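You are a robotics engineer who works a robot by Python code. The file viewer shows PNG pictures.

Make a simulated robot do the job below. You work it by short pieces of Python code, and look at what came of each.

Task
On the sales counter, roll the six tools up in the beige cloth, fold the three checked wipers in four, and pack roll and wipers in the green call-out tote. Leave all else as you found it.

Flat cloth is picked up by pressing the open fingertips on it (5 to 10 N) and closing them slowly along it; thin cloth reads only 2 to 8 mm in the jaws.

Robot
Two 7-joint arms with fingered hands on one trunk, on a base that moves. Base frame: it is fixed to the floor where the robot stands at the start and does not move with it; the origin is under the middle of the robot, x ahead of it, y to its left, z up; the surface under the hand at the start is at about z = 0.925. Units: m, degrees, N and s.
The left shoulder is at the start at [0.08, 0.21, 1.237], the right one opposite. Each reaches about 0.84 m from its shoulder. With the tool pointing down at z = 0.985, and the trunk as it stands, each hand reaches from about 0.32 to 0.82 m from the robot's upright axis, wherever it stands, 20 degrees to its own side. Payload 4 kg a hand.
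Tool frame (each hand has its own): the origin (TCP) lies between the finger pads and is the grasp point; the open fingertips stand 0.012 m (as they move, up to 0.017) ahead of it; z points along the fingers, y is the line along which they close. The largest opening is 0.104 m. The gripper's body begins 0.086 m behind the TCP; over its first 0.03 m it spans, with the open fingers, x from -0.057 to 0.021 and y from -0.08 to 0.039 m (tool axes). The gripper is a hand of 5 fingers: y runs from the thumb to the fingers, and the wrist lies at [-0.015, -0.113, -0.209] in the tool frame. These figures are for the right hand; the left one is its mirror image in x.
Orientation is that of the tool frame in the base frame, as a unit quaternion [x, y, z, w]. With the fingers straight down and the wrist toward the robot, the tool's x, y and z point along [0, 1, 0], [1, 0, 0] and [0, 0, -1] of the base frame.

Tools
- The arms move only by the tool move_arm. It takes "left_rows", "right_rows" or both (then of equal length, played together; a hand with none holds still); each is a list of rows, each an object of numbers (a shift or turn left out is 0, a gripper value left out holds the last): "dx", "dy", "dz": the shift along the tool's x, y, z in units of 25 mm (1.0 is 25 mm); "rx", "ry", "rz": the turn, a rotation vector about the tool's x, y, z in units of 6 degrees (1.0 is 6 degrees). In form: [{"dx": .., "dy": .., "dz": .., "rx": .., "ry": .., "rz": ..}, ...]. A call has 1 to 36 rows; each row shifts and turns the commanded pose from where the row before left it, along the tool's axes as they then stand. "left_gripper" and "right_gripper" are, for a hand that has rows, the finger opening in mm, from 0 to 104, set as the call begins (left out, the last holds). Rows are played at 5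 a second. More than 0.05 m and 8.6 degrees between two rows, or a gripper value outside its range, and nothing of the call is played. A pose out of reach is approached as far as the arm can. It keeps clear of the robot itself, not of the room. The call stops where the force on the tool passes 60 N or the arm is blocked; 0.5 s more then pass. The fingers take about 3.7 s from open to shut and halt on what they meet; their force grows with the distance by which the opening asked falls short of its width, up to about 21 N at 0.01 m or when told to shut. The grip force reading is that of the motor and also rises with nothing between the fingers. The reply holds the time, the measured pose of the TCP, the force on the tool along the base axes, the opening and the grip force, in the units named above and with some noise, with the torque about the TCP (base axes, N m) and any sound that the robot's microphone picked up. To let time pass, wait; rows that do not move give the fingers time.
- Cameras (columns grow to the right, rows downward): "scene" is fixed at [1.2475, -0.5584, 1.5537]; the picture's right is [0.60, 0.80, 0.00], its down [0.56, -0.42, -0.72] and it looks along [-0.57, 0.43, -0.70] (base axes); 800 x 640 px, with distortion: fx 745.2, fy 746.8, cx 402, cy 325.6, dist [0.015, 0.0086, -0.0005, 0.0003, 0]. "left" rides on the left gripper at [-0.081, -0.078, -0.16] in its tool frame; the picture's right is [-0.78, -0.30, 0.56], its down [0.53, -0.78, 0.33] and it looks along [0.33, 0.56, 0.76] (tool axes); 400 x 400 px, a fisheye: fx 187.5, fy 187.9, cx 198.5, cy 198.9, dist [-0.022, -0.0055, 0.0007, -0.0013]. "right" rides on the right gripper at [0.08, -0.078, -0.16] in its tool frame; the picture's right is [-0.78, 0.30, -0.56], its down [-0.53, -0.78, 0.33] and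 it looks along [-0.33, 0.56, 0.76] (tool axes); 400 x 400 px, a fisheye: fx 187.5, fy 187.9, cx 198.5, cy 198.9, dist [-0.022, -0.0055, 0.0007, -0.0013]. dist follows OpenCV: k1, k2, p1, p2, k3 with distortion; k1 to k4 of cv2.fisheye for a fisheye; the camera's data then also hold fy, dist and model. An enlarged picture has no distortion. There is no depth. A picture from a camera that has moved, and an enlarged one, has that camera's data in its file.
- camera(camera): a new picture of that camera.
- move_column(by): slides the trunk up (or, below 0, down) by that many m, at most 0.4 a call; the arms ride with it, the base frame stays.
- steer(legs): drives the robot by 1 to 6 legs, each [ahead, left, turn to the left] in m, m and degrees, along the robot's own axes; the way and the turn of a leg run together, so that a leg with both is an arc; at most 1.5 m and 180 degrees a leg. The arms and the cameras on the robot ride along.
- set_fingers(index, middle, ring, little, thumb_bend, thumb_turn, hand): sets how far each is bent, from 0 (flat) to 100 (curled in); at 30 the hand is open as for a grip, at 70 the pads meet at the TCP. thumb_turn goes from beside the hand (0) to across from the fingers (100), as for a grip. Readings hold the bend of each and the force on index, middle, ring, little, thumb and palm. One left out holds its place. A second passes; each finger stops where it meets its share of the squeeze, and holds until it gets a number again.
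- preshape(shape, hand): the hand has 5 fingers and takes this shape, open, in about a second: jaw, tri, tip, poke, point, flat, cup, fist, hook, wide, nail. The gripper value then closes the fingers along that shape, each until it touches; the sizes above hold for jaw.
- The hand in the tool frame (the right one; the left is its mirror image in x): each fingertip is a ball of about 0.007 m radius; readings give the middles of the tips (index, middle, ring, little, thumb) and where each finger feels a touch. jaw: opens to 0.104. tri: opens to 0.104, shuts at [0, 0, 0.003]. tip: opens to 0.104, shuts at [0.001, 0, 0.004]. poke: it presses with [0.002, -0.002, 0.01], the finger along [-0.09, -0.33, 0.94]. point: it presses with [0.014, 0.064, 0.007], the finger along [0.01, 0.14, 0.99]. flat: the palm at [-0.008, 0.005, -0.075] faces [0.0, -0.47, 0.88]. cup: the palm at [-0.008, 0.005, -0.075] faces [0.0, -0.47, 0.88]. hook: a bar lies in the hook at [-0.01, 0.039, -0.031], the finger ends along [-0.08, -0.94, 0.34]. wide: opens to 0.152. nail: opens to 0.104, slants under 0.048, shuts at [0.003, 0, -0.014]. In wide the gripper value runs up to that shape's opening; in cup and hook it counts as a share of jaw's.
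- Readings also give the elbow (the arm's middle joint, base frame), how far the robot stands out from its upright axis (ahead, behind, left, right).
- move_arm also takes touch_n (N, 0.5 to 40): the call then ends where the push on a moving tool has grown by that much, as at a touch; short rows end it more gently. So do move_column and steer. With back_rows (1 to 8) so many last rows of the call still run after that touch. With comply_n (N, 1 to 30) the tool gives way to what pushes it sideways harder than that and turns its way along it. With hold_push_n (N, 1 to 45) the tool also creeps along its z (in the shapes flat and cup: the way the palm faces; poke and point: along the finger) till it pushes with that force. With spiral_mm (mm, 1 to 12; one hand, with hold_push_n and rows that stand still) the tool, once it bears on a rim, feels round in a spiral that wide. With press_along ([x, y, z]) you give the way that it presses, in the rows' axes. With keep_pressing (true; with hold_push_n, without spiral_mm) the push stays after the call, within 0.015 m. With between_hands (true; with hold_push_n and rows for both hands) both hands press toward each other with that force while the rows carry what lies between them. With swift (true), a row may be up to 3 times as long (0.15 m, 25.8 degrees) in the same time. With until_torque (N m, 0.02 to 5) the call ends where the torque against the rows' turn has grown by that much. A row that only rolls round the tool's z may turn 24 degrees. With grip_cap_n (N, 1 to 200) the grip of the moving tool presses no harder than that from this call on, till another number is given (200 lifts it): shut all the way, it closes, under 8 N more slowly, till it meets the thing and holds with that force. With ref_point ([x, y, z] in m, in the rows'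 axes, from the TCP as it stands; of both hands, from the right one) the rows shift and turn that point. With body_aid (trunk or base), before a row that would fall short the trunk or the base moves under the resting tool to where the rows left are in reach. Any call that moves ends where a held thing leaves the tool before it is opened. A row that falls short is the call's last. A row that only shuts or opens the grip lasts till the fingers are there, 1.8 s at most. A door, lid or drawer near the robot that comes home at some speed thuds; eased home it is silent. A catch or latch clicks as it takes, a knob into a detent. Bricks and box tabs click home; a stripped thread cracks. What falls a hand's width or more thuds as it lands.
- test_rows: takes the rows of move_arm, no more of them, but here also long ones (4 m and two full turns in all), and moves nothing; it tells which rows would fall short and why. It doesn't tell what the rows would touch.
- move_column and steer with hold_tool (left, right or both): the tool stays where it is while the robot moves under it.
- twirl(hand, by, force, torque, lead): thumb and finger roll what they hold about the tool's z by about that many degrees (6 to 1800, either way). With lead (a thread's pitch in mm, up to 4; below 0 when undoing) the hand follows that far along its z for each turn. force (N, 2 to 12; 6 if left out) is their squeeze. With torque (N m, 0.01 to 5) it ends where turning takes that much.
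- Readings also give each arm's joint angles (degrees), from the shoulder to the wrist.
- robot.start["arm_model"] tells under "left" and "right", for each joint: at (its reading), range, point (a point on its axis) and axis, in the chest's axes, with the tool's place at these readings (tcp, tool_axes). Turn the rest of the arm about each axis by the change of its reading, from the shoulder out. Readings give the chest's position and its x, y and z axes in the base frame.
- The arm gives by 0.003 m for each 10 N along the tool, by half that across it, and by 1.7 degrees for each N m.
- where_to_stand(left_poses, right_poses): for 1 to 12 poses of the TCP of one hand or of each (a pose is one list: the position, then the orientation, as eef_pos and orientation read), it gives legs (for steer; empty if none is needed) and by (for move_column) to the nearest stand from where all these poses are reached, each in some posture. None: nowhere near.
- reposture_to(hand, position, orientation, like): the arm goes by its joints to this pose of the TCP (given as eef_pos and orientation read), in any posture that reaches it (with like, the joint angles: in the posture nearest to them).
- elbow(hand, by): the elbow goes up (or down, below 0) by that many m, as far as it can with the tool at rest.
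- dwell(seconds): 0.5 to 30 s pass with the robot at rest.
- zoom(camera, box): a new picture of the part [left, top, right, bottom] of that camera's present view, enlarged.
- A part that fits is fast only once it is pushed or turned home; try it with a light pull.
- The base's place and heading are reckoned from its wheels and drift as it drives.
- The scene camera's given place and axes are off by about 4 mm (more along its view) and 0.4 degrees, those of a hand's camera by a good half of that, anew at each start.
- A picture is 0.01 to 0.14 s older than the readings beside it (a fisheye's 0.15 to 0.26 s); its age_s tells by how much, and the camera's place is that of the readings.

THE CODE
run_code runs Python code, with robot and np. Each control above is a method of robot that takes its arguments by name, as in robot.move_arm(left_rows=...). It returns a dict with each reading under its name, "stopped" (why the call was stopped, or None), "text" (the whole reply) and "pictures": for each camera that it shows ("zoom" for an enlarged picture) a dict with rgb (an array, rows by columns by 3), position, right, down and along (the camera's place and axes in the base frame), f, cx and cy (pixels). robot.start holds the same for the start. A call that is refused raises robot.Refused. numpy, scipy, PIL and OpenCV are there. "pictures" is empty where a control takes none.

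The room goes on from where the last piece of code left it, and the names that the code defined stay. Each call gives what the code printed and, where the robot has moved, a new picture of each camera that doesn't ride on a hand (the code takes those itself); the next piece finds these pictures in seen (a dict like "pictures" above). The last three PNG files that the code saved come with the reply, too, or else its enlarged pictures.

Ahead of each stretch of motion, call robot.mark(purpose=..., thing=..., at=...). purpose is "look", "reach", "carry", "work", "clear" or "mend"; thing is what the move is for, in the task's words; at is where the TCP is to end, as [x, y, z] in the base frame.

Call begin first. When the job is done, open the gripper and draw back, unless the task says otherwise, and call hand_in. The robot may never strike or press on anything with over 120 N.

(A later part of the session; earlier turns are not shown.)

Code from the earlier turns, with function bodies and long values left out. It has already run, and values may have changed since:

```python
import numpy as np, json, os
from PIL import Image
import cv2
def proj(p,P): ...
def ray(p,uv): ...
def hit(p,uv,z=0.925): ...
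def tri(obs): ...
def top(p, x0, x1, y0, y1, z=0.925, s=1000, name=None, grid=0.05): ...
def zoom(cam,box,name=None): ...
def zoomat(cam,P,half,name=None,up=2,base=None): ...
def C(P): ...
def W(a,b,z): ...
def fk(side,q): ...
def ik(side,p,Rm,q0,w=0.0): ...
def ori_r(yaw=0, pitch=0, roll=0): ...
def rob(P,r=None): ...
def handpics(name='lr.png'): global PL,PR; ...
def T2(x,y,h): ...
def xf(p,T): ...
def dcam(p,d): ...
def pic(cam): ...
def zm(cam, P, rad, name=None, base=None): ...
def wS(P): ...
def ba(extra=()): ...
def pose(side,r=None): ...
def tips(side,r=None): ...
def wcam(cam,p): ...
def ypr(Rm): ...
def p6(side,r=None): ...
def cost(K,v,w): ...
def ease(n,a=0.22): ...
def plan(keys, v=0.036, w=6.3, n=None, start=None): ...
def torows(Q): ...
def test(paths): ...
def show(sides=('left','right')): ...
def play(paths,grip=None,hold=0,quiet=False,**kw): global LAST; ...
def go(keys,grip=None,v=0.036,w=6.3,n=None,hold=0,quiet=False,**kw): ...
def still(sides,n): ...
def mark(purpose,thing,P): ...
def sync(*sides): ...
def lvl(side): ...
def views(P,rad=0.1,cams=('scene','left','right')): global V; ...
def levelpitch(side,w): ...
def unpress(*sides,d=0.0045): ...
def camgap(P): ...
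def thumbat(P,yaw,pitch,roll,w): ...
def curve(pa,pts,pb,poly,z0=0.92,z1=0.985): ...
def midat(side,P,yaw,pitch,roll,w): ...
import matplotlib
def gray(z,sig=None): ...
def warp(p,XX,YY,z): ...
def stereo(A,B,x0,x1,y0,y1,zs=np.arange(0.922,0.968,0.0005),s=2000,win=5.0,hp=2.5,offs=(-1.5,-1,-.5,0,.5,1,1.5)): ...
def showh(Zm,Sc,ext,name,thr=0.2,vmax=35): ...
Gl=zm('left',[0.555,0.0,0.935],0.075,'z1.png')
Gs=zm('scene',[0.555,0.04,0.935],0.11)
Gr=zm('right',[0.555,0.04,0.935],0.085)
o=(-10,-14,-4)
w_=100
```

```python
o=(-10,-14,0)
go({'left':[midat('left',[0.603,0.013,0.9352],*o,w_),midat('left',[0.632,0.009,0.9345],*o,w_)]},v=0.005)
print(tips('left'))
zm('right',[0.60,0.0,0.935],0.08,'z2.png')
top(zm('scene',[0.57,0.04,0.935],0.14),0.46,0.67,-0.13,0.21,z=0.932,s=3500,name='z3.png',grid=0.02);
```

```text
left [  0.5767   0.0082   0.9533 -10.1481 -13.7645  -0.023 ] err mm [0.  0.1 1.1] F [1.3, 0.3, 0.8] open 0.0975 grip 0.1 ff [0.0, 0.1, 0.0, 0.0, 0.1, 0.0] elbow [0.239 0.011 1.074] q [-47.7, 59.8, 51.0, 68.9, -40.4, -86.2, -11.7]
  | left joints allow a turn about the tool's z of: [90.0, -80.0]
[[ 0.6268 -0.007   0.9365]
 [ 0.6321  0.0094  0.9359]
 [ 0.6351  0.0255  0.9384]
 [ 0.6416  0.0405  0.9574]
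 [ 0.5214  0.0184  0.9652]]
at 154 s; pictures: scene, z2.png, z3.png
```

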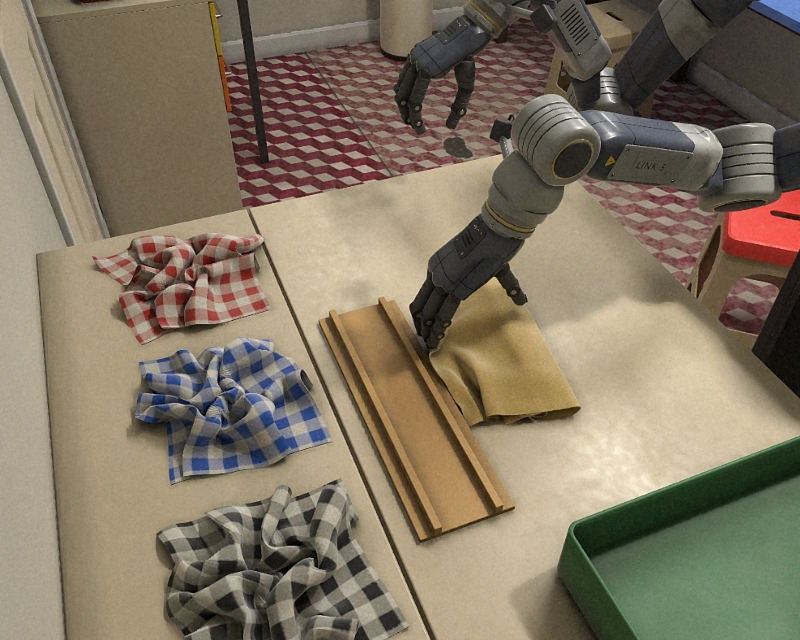

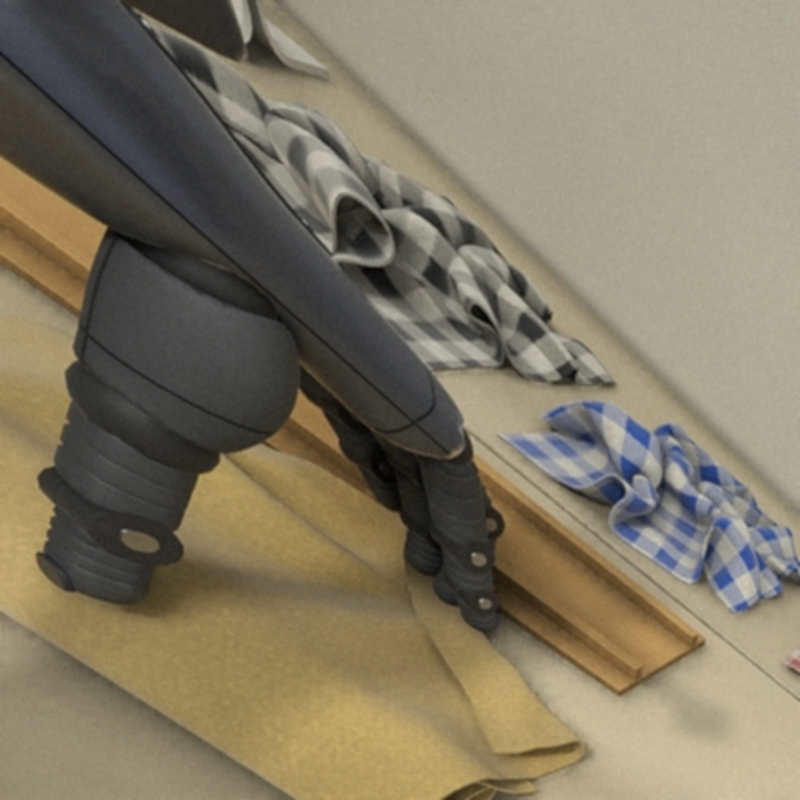

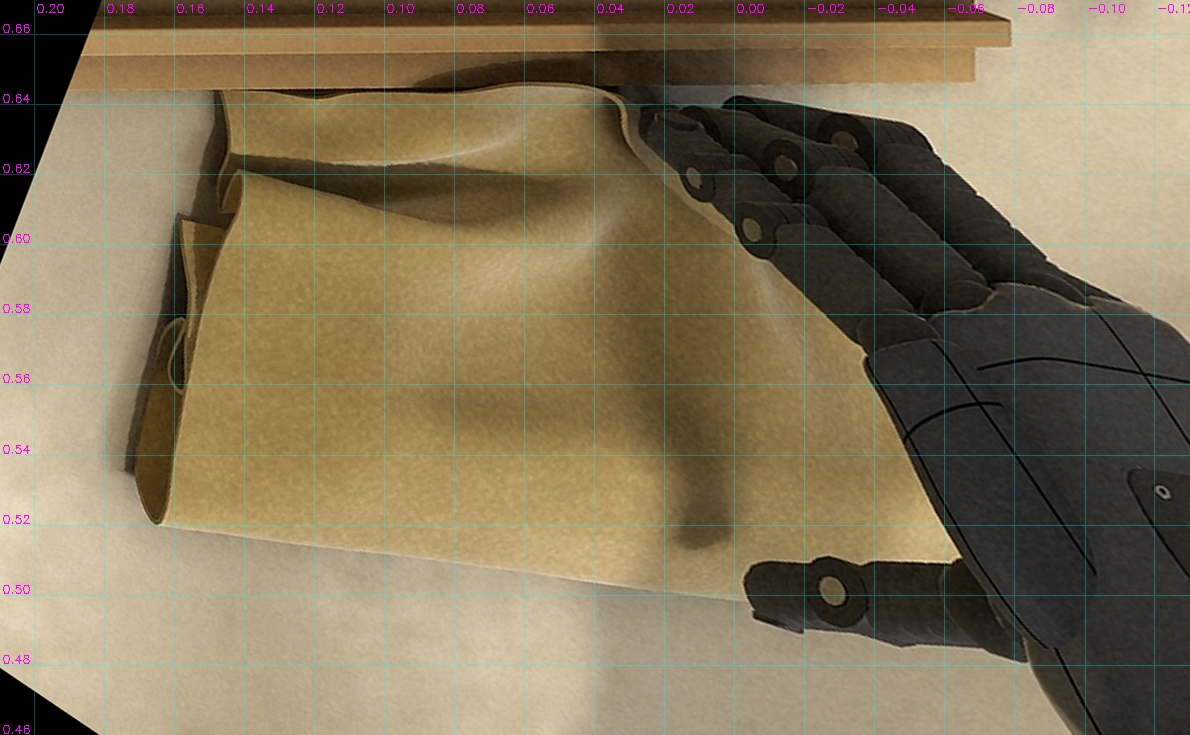

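```python
o=(-12,-14,-1)
mark('work','the beige cloth (brush its hem open)',midat('left',[0.628,-0.05,0.935],*o,w_))
go({'left':[midat('left',[0.630,0.008,0.955],*o,w_),midat('left',[0.595,-0.018,0.968],*o,w_),midat('left',[0.567,-0.038,0.958],*o,w_),midat('left',[0.566,-0.04,0.9365],*o,w_)]},v=0.015,quiet=True)
print(tips('left'))
go({'left':[midat('left',[0.58,-0.043,0.9345],*o,w_),midat('left',[0.628,-0.052,0.9338],*o,w_)]},v=0.006)
print(tips('left'))
zm('right',[0.60,-0.03,0.935],0.07,'z2.png')
top(zm('scene',[0.57,0.04,0.935],0.14),0.46,0.67,-0.13,0.21,z=0.932,s=3500,name='z3.png',grid=0.02);
```

```text
[[ 0.56   -0.0555  0.9377]
 [ 0.5658 -0.0393  0.9368]
 [ 0.5693 -0.0233  0.9392]
 [ 0.5765 -0.0083  0.958 ]
 [ 0.4558 -0.0265  0.967 ]]
left [  0.5724  -0.0509   0.9522 -12.1323 -14.0171  -0.6806] err mm [-0.3 -0.   0.6] F [-0.4, 1.6, 0.1] open 0.0975 grip 0.1 ff [0.0, 0.0, 0.0, 0.0, 0.0, 0.0] elbow [ 0.232 -0.003  1.085] q [-50.8, 62.0, 49.7, 62.1, -41.7, -83.6, -5.2]
  | left joints allow a turn about the tool's z of: [80.0, -70.0]
[[ 0.6219 -0.0679  0.9353]
 [ 0.6277 -0.0517  0.9344]
 [ 0.6312 -0.0357  0.9368]
 [ 0.6384 -0.0207  0.9556]
 [ 0.5176 -0.0389  0.9644]]
at 159 s; pictures: scene, z2.png, z3.png
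```

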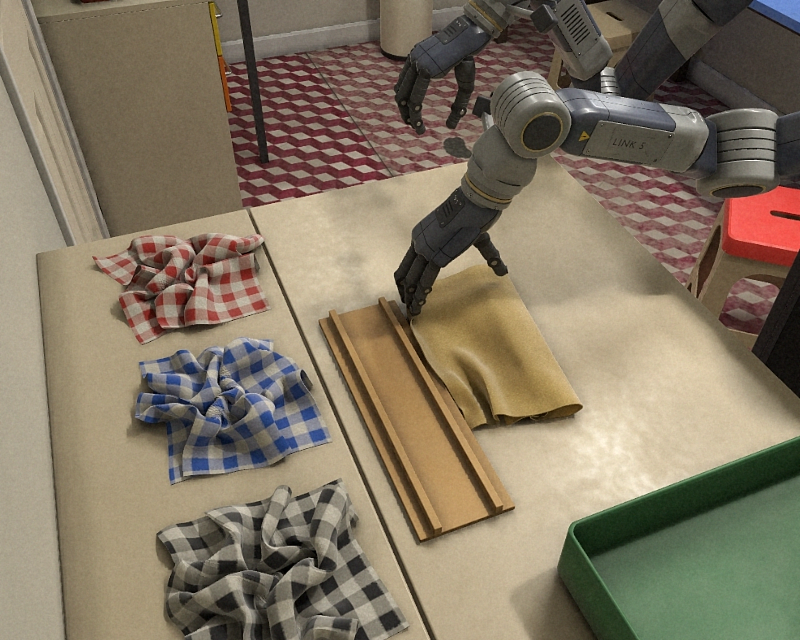

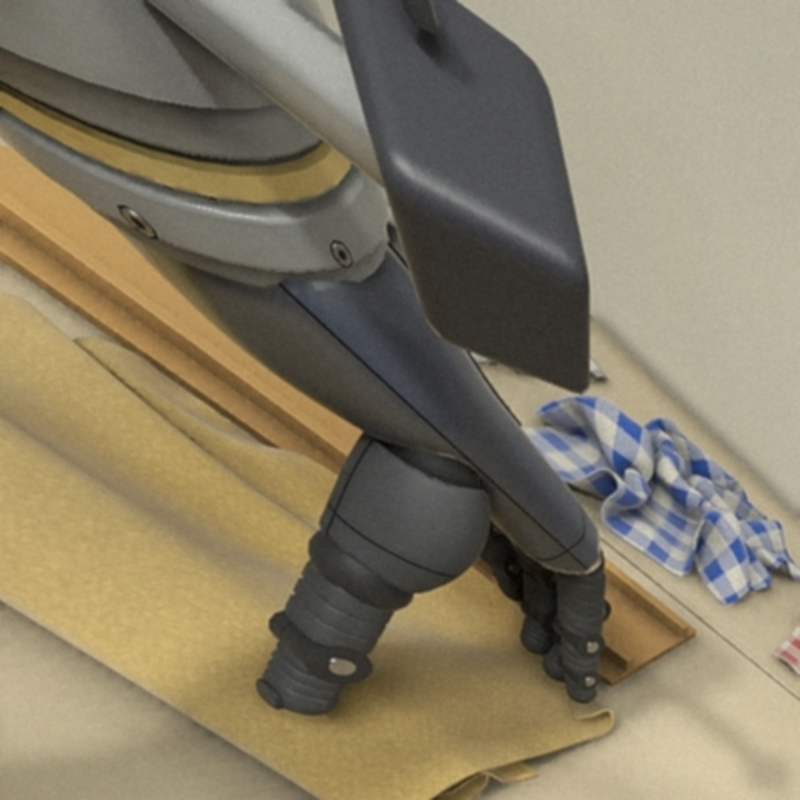

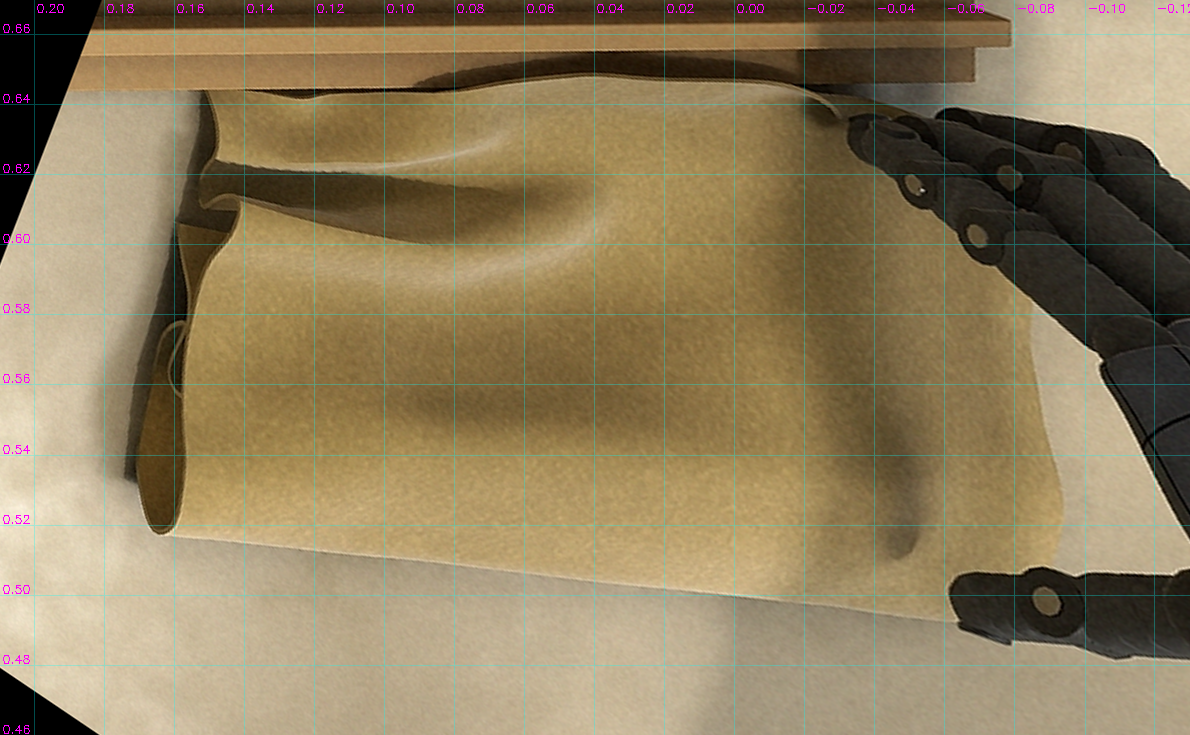

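```python
mark('reach','the roll',[0.527,0.034,0.941])
go({'left':[[0.568,-0.045,0.975,-11,-11,0],[0.54,0.01,0.982,-8,-5,0],[0.527,0.032,0.965,-7,-3,0],[0.527,0.032,0.9415,-7,-3,0]]},v=0.018,grip={'left':80})
print(tips('left'))
zm('left',[0.53,0.03,0.94],0.08,'z1.png'); zm('right',[0.56,-0.03,0.935],0.08,'z2.png')
```

```text
left [ 0.5267  0.0317  0.9424 -6.9377 -2.9006 -0.0977] err mm [-0.3 -0.3  0.9] F [-1.2, 0.7, 0.1] open 0.0805 grip 0.0 ff [0.0, 0.0, 0.0, 0.1, 0.1, 0.0] elbow [0.162 0.02  1.016] q [-61.7, 45.0, 57.0, 93.5, -33.5, -81.9, -11.7]
  | left joints allow a turn about the tool's z of: [90.0, -130.0]
[[0.5729 0.0203 0.9353]
 [0.5744 0.0372 0.9362]
 [0.5778 0.0536 0.9394]
 [0.5769 0.068  0.9529]
 [0.4786 0.0375 0.9424]]
at 161 s; pictures: scene, z1.png, z2.png
```

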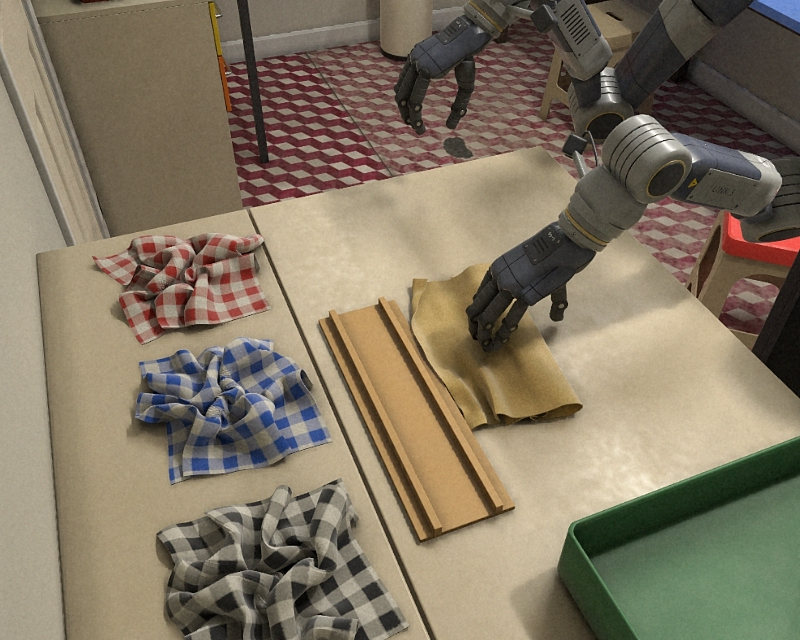

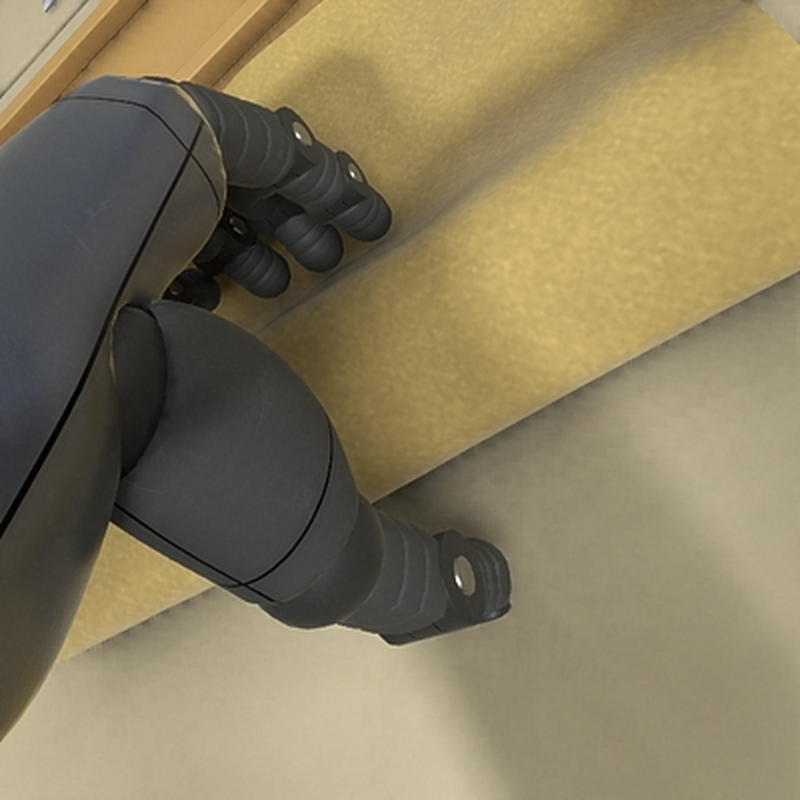

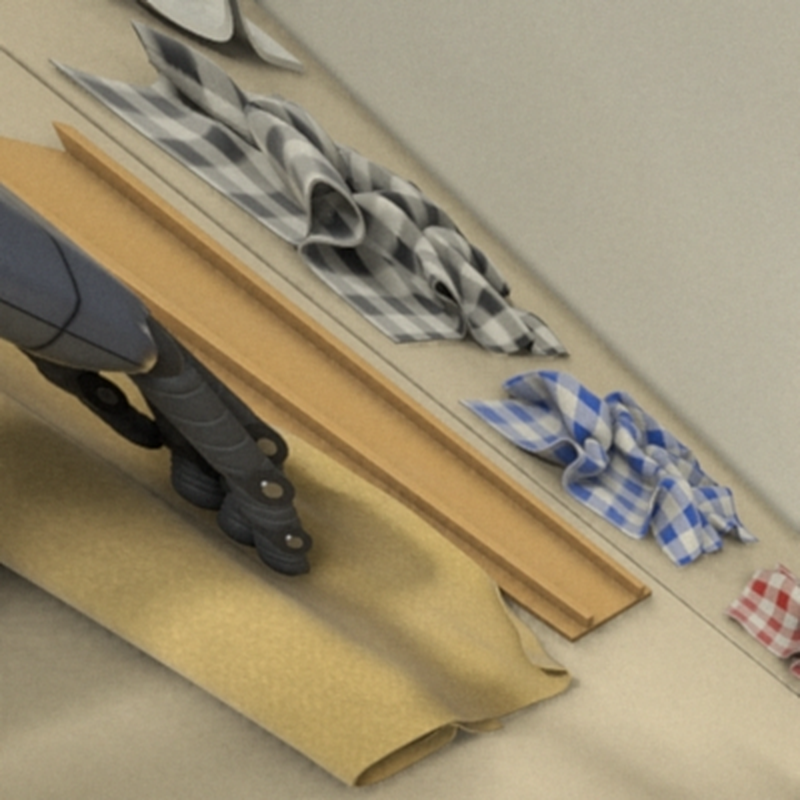

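```python
go({'left':[[0.527,0.032,0.9405,-7,0,0]]},n=3,hold=9,grip={'left':0},grip_cap_n=10)
print(tips('left'))
views([0.535,0.04,0.94],0.09)
```

```text
left [ 0.5271  0.0324  0.9428 -6.9135  0.0687  0.2467] err mm [0.1 0.4 2.3] F [-1.2, -0.1, 3.5] open 0.0328 grip 5.1 ff [0.0, 0.0, 0.0, 0.0, 2.5, 0.1] elbow [0.152 0.025 1.008] q [-63.5, 42.6, 57.4, 95.7, -32.1, -79.3, -11.0]
  | left_touch: [-, -, -, -, [-0.0002, -0.0339, 0.0087]]
  | left joints allow a turn about the tool's z of: [160.0, -150.0]
[[0.5414 0.0242 0.9382]
 [0.5448 0.0414 0.9393]
 [0.54   0.0589 0.9411]
 [0.5746 0.07   0.9547]
 [0.4888 0.0365 0.9405]]
at 165 s; pictures: scene, z1.png, z2.png, z3.png
```

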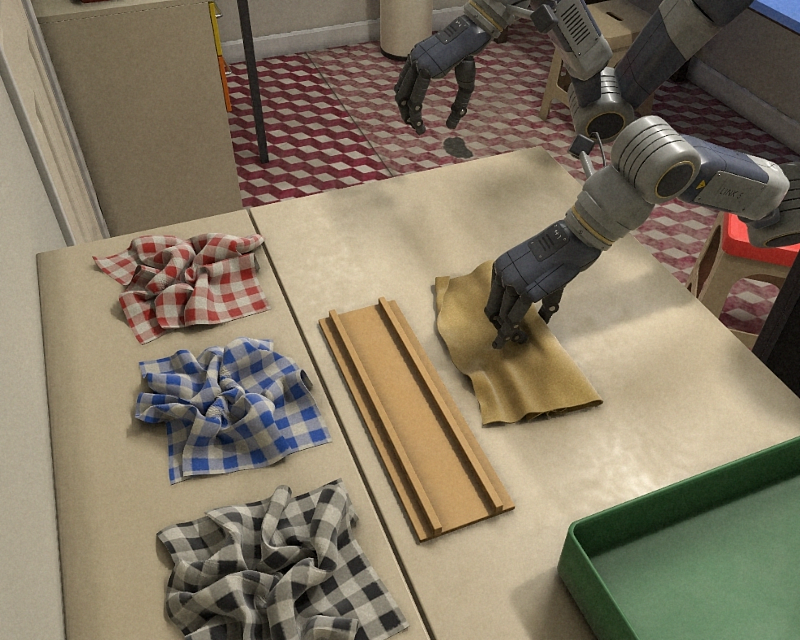

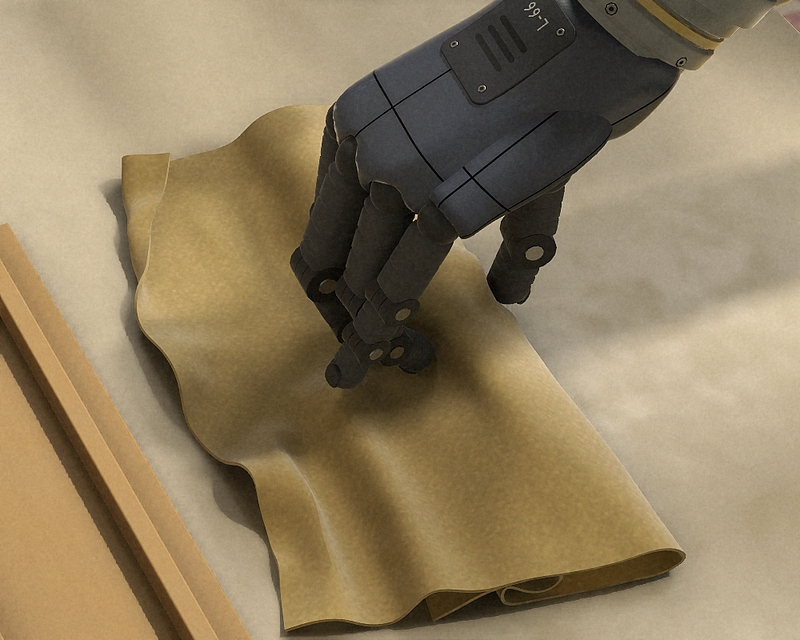

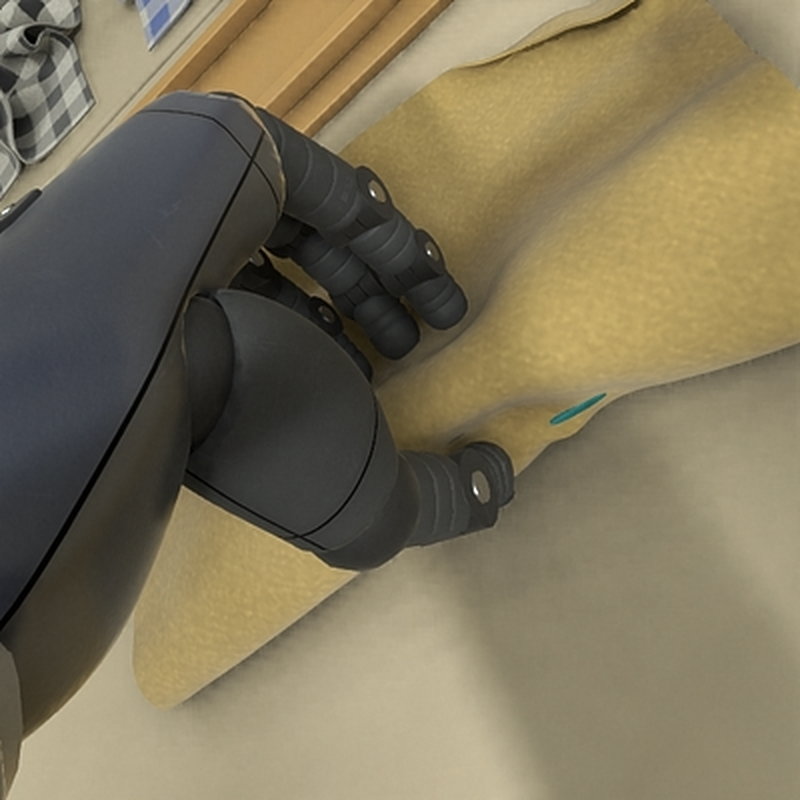

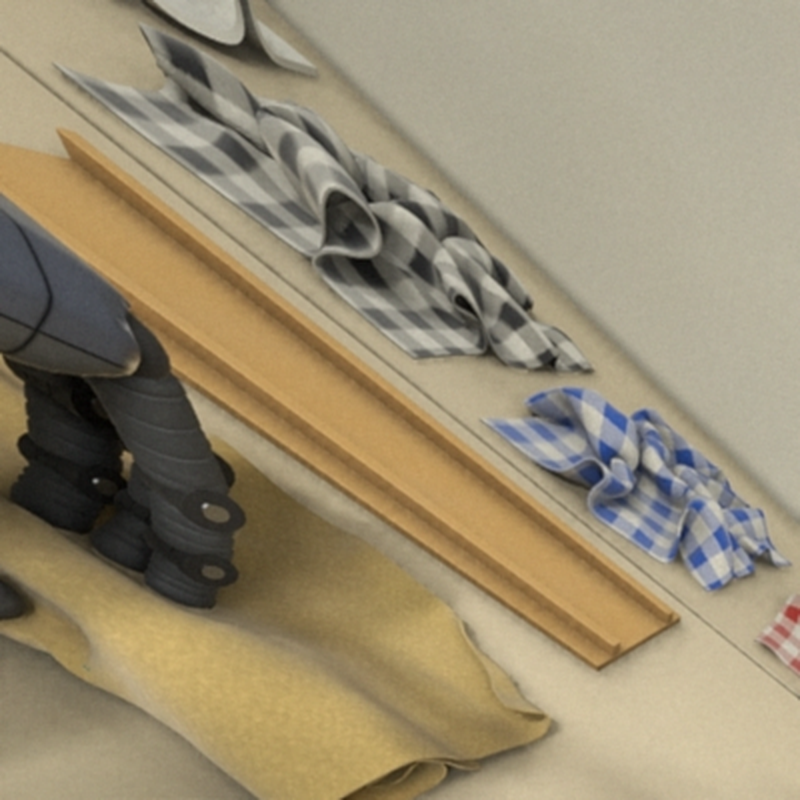

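```python
zm('left',[0.497,0.01,0.935],0.03,'z1.png'); zm('right',[0.495,0.0,0.935],0.04,'z2.png')
top(zm('left',[0.51,0.02,0.935],0.08),0.46,0.58,-0.08,0.12,z=0.934,s=5000,name='z3.png',grid=0.01);
```

```text
at 170 s; pictures: z1.png, z2.png, z3.png
```

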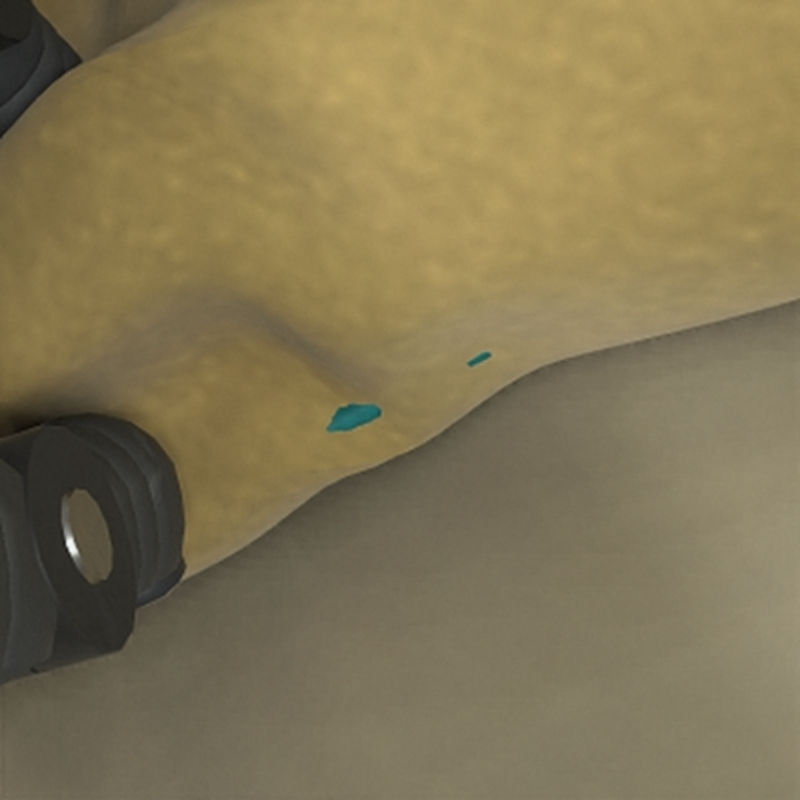

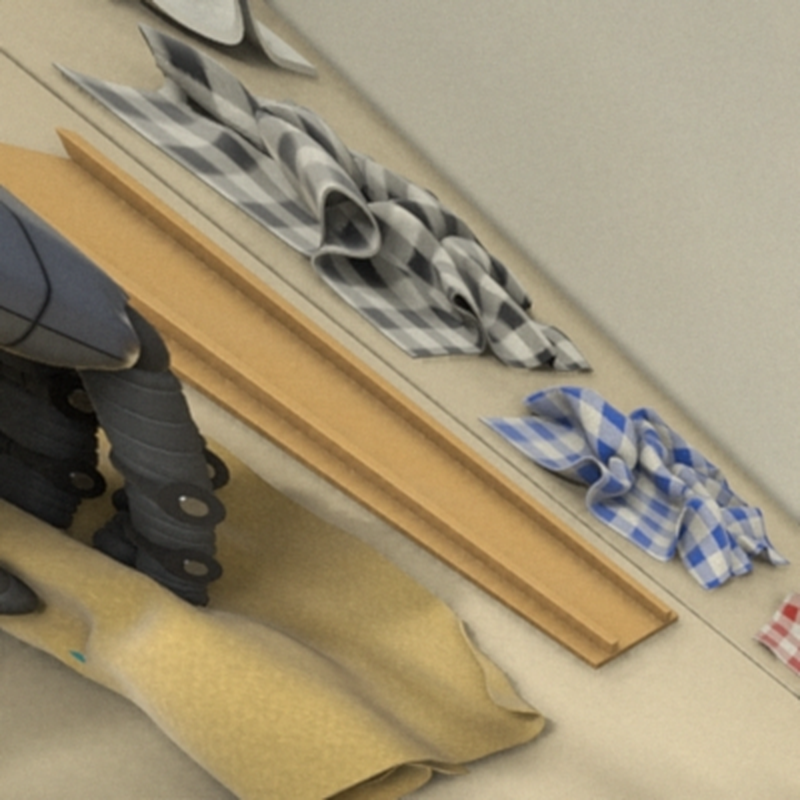

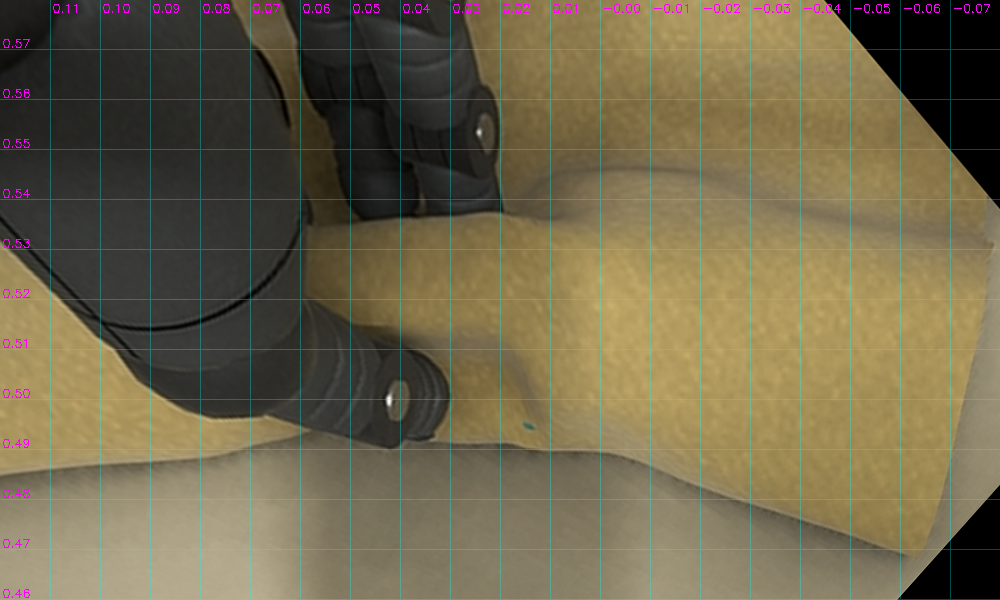

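```python
r=robot.camera(camera='scene'); print([k for k in r.keys()])
LAST=robot.dwell(seconds=0.5); show(['left']); print(tips('left'))
Gl=zm('left',[0.52,0.0,0.935],0.07,'z1.png'); Gs=zm('scene',[0.53,0.05,0.935],0.11,'z2.png'); Gr=zm('right',[0.52,0.0,0.935],0.07)
showh(*stereo(Gl,Gr,0.46,0.60,-0.1,0.08,win=3.5),'z3.png')
```

```text
['stopped', 'text', 'taken', 'pictures']
left [ 0.528   0.0317  0.9465 -6.9148  0.5184  0.3342] err mm [ 1.  -0.3  6. ] F [-2.0, 0.9, 8.3] open 0.0121 grip 9.8 ff [4.7, 11.8, 0.1, 0.0, 11.4, 0.0] elbow [0.153 0.025 1.009] q [-63.4, 42.9, 57.1, 95.8, -32.3, -79.3, -11.1]
  | left_touch: [[-0.0118, 0.008, 0.0122], [0.014, 0.007, 0.0118], -, -, [0.0045, -0.0317, 0.0121]]
[[0.5346 0.0257 0.941 ]
 [0.5384 0.041  0.9405]
 [0.5313 0.06   0.9461]
 [0.5754 0.0693 0.9588]
 [0.4995 0.0348 0.9425]]
offset -1.5 score 0.3257779
at 175 s; pictures: scene, z1.png, z2.png, z3.png
```

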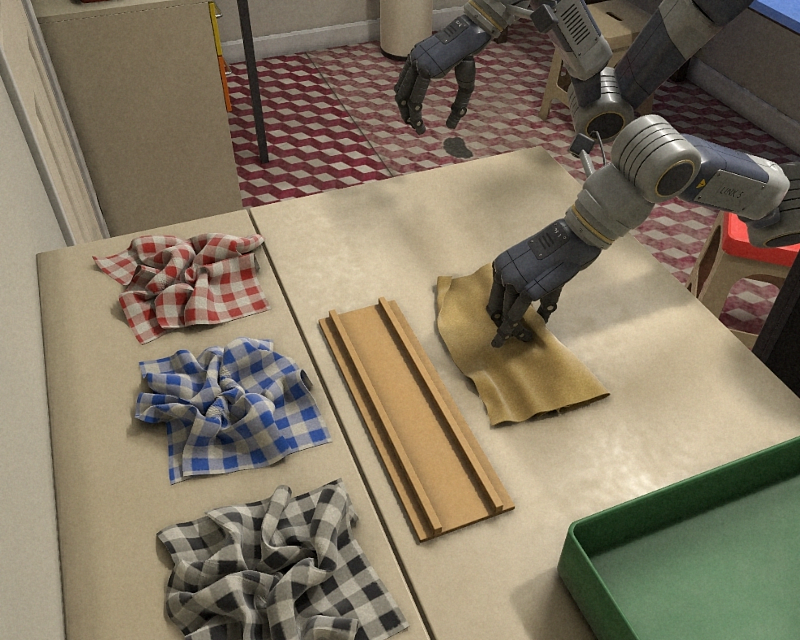

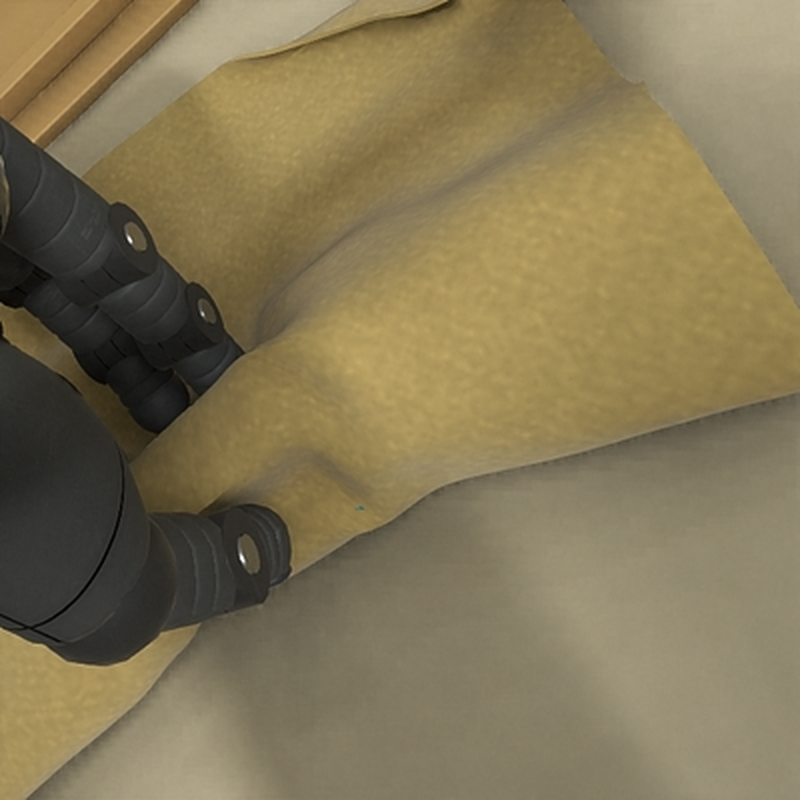

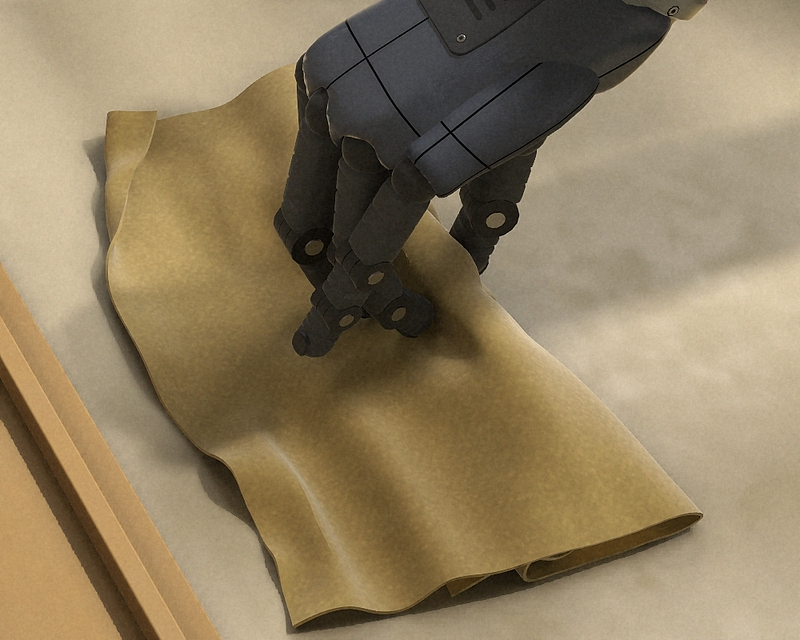

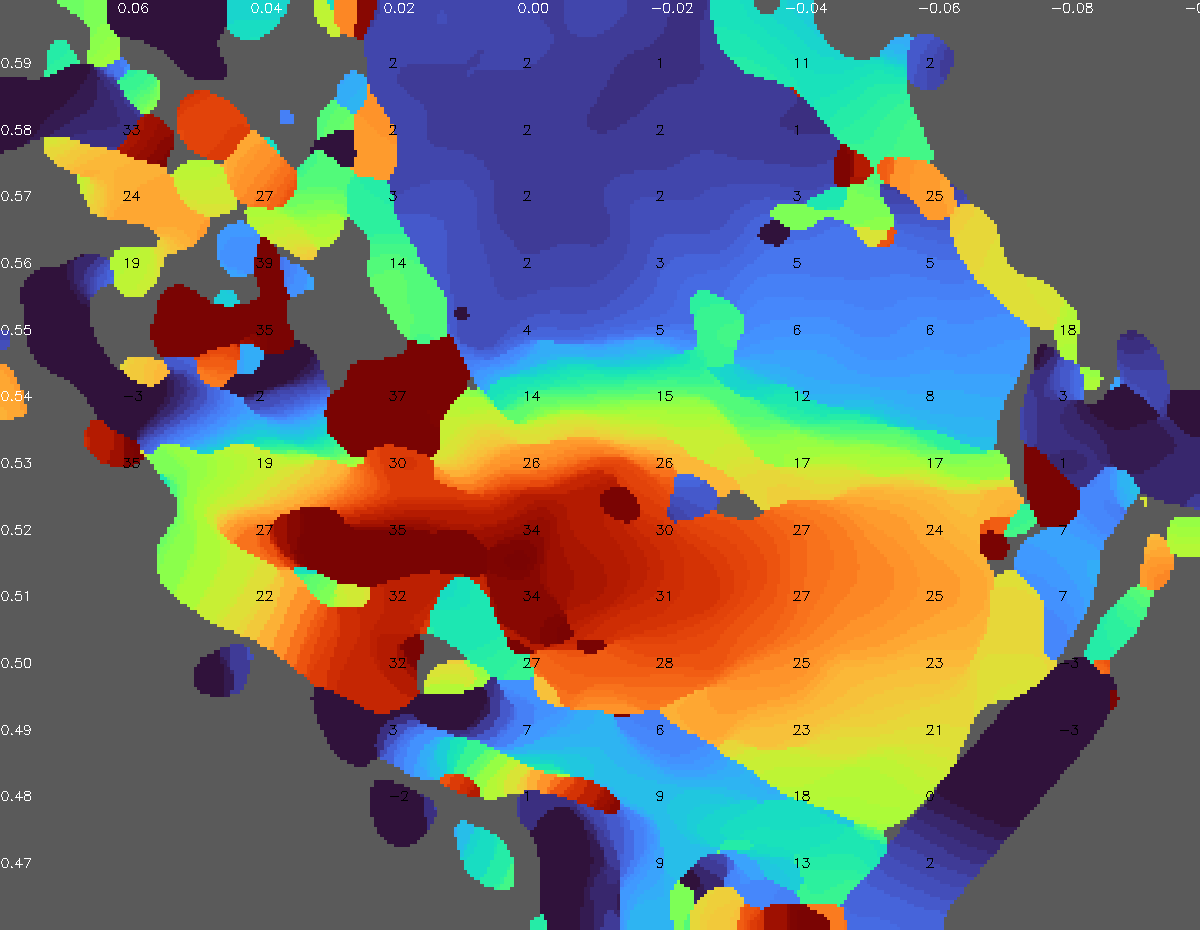

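```python
mark('work','the roll (wind the free end under)',[0.52,0.034,0.975])
go({'left':[[0.52,0.034,0.974,-7,2,0]]},v=0.007)
print(tips('left'))
views([0.525,0.05,0.945],0.1)
```

```text
left [ 0.5193  0.034   0.9746 -6.9333  1.7757 -0.1215] err mm [-0.7  0.   0.6] F [0.6, 0.4, -2.6] open 0.0073 grip 7.9 ff [2.9, 0.3, 0.8, 0.1, 8.9, 0.0] elbow [0.154 0.02  1.013] q [-63.8, 44.2, 55.4, 100.3, -33.2, -83.2, -12.1]
  | left_touch: [[-0.0072, -0.0007, 0.0053], -, [0.027, -0.0059, 0.0003], -, [-0.0006, -0.0188, 0.0044]]
  | left joints allow a turn about the tool's z of: [80.0, -160.0]
[[0.5235 0.0273 0.97  ]
 [0.524  0.0442 0.971 ]
 [0.5225 0.0619 0.9732]
 [0.5665 0.0717 0.9875]
 [0.4955 0.0361 0.9688]]
at 178 s; pictures: scene, z1.png, z2.png, z3.png
```

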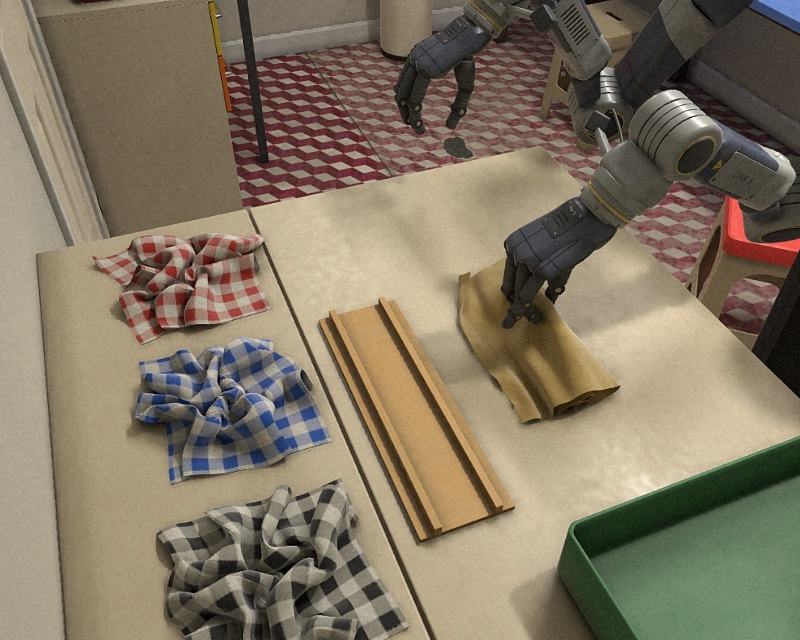

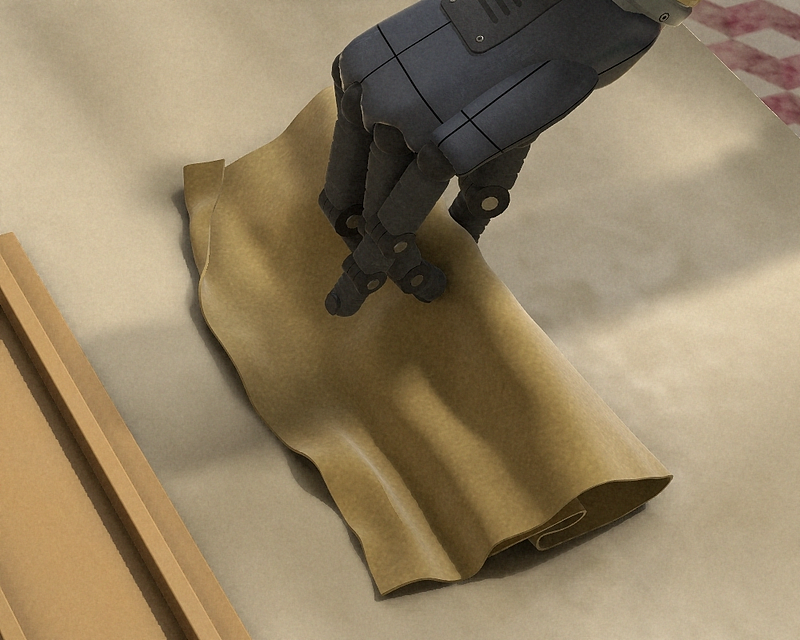

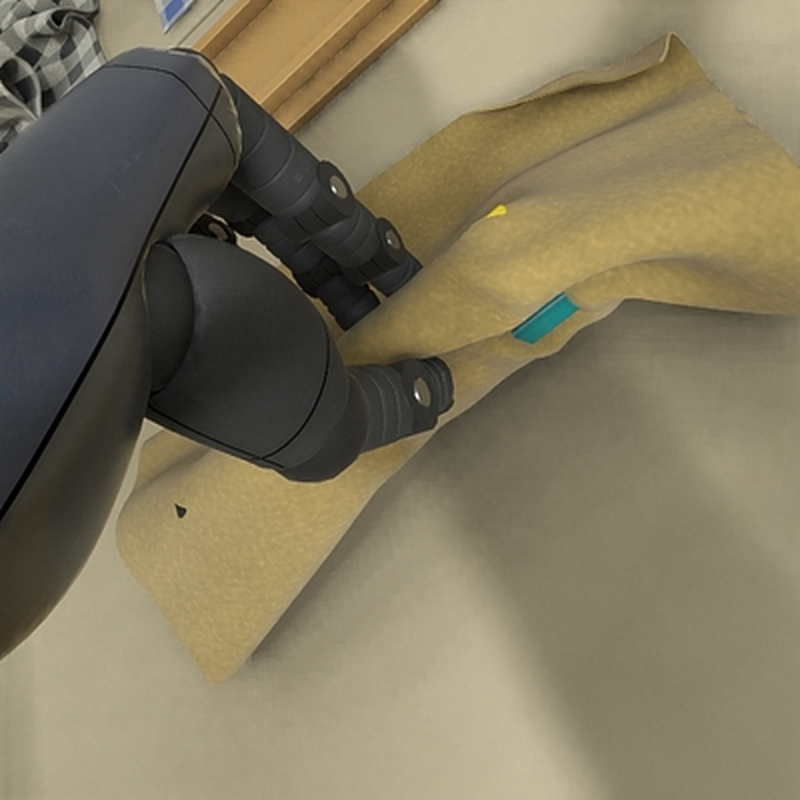

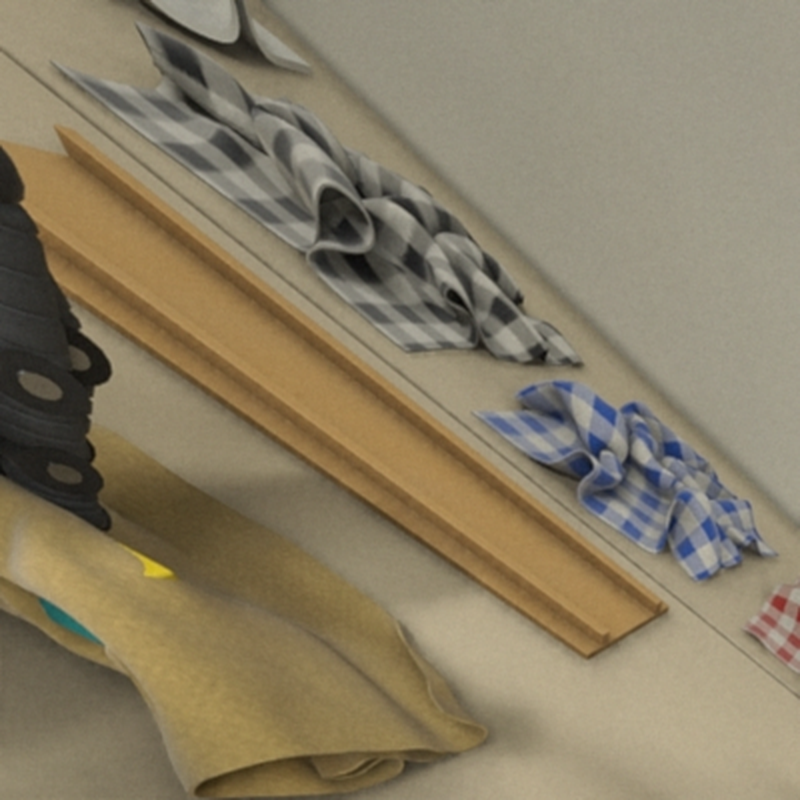

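```python
Vl,Vr=V['left'],V['right']
print('yellow',tri([(Vl,(504,210)),(Vr,(172,575))]))
print('teal end',tri([(Vl,(573,302)),(Vr,(100,640))]),'teal other',tri([(Vl,(517,337)),(Vr,(42,600))]))
print('black spot',[hit(Vl,(181,511),z) for z in (0.94,0.95,0.96,0.97)])
zm('right',[0.50,-0.02,0.945],0.055,'z1.png'); zm('scene',[0.52,0.16,0.935],0.05,'z2.png'); zm('left',[0.50,0.0,0.95],0.05,'z3.png');
```

```text
yellow (array([ 0.518 , -0.009 ,  0.9763]), [0.0006241265478646846, 0.00062412654786478])
teal end (array([ 0.4931, -0.0077,  0.9592]), [0.00010063735906247452, 0.00010063735906249545]) teal other (array([0.4959, 0.0106, 0.9571]), [0.00077687860058145, 0.000776878600581369])
black spot [array([0.5215, 0.1581, 0.94  ]), array([0.5166, 0.1481, 0.95  ]), array([0.5116, 0.138 , 0.96  ]), array([0.5067, 0.128 , 0.97  ])]
at 182 s; pictures: z1.png, z2.png, z3.png
```

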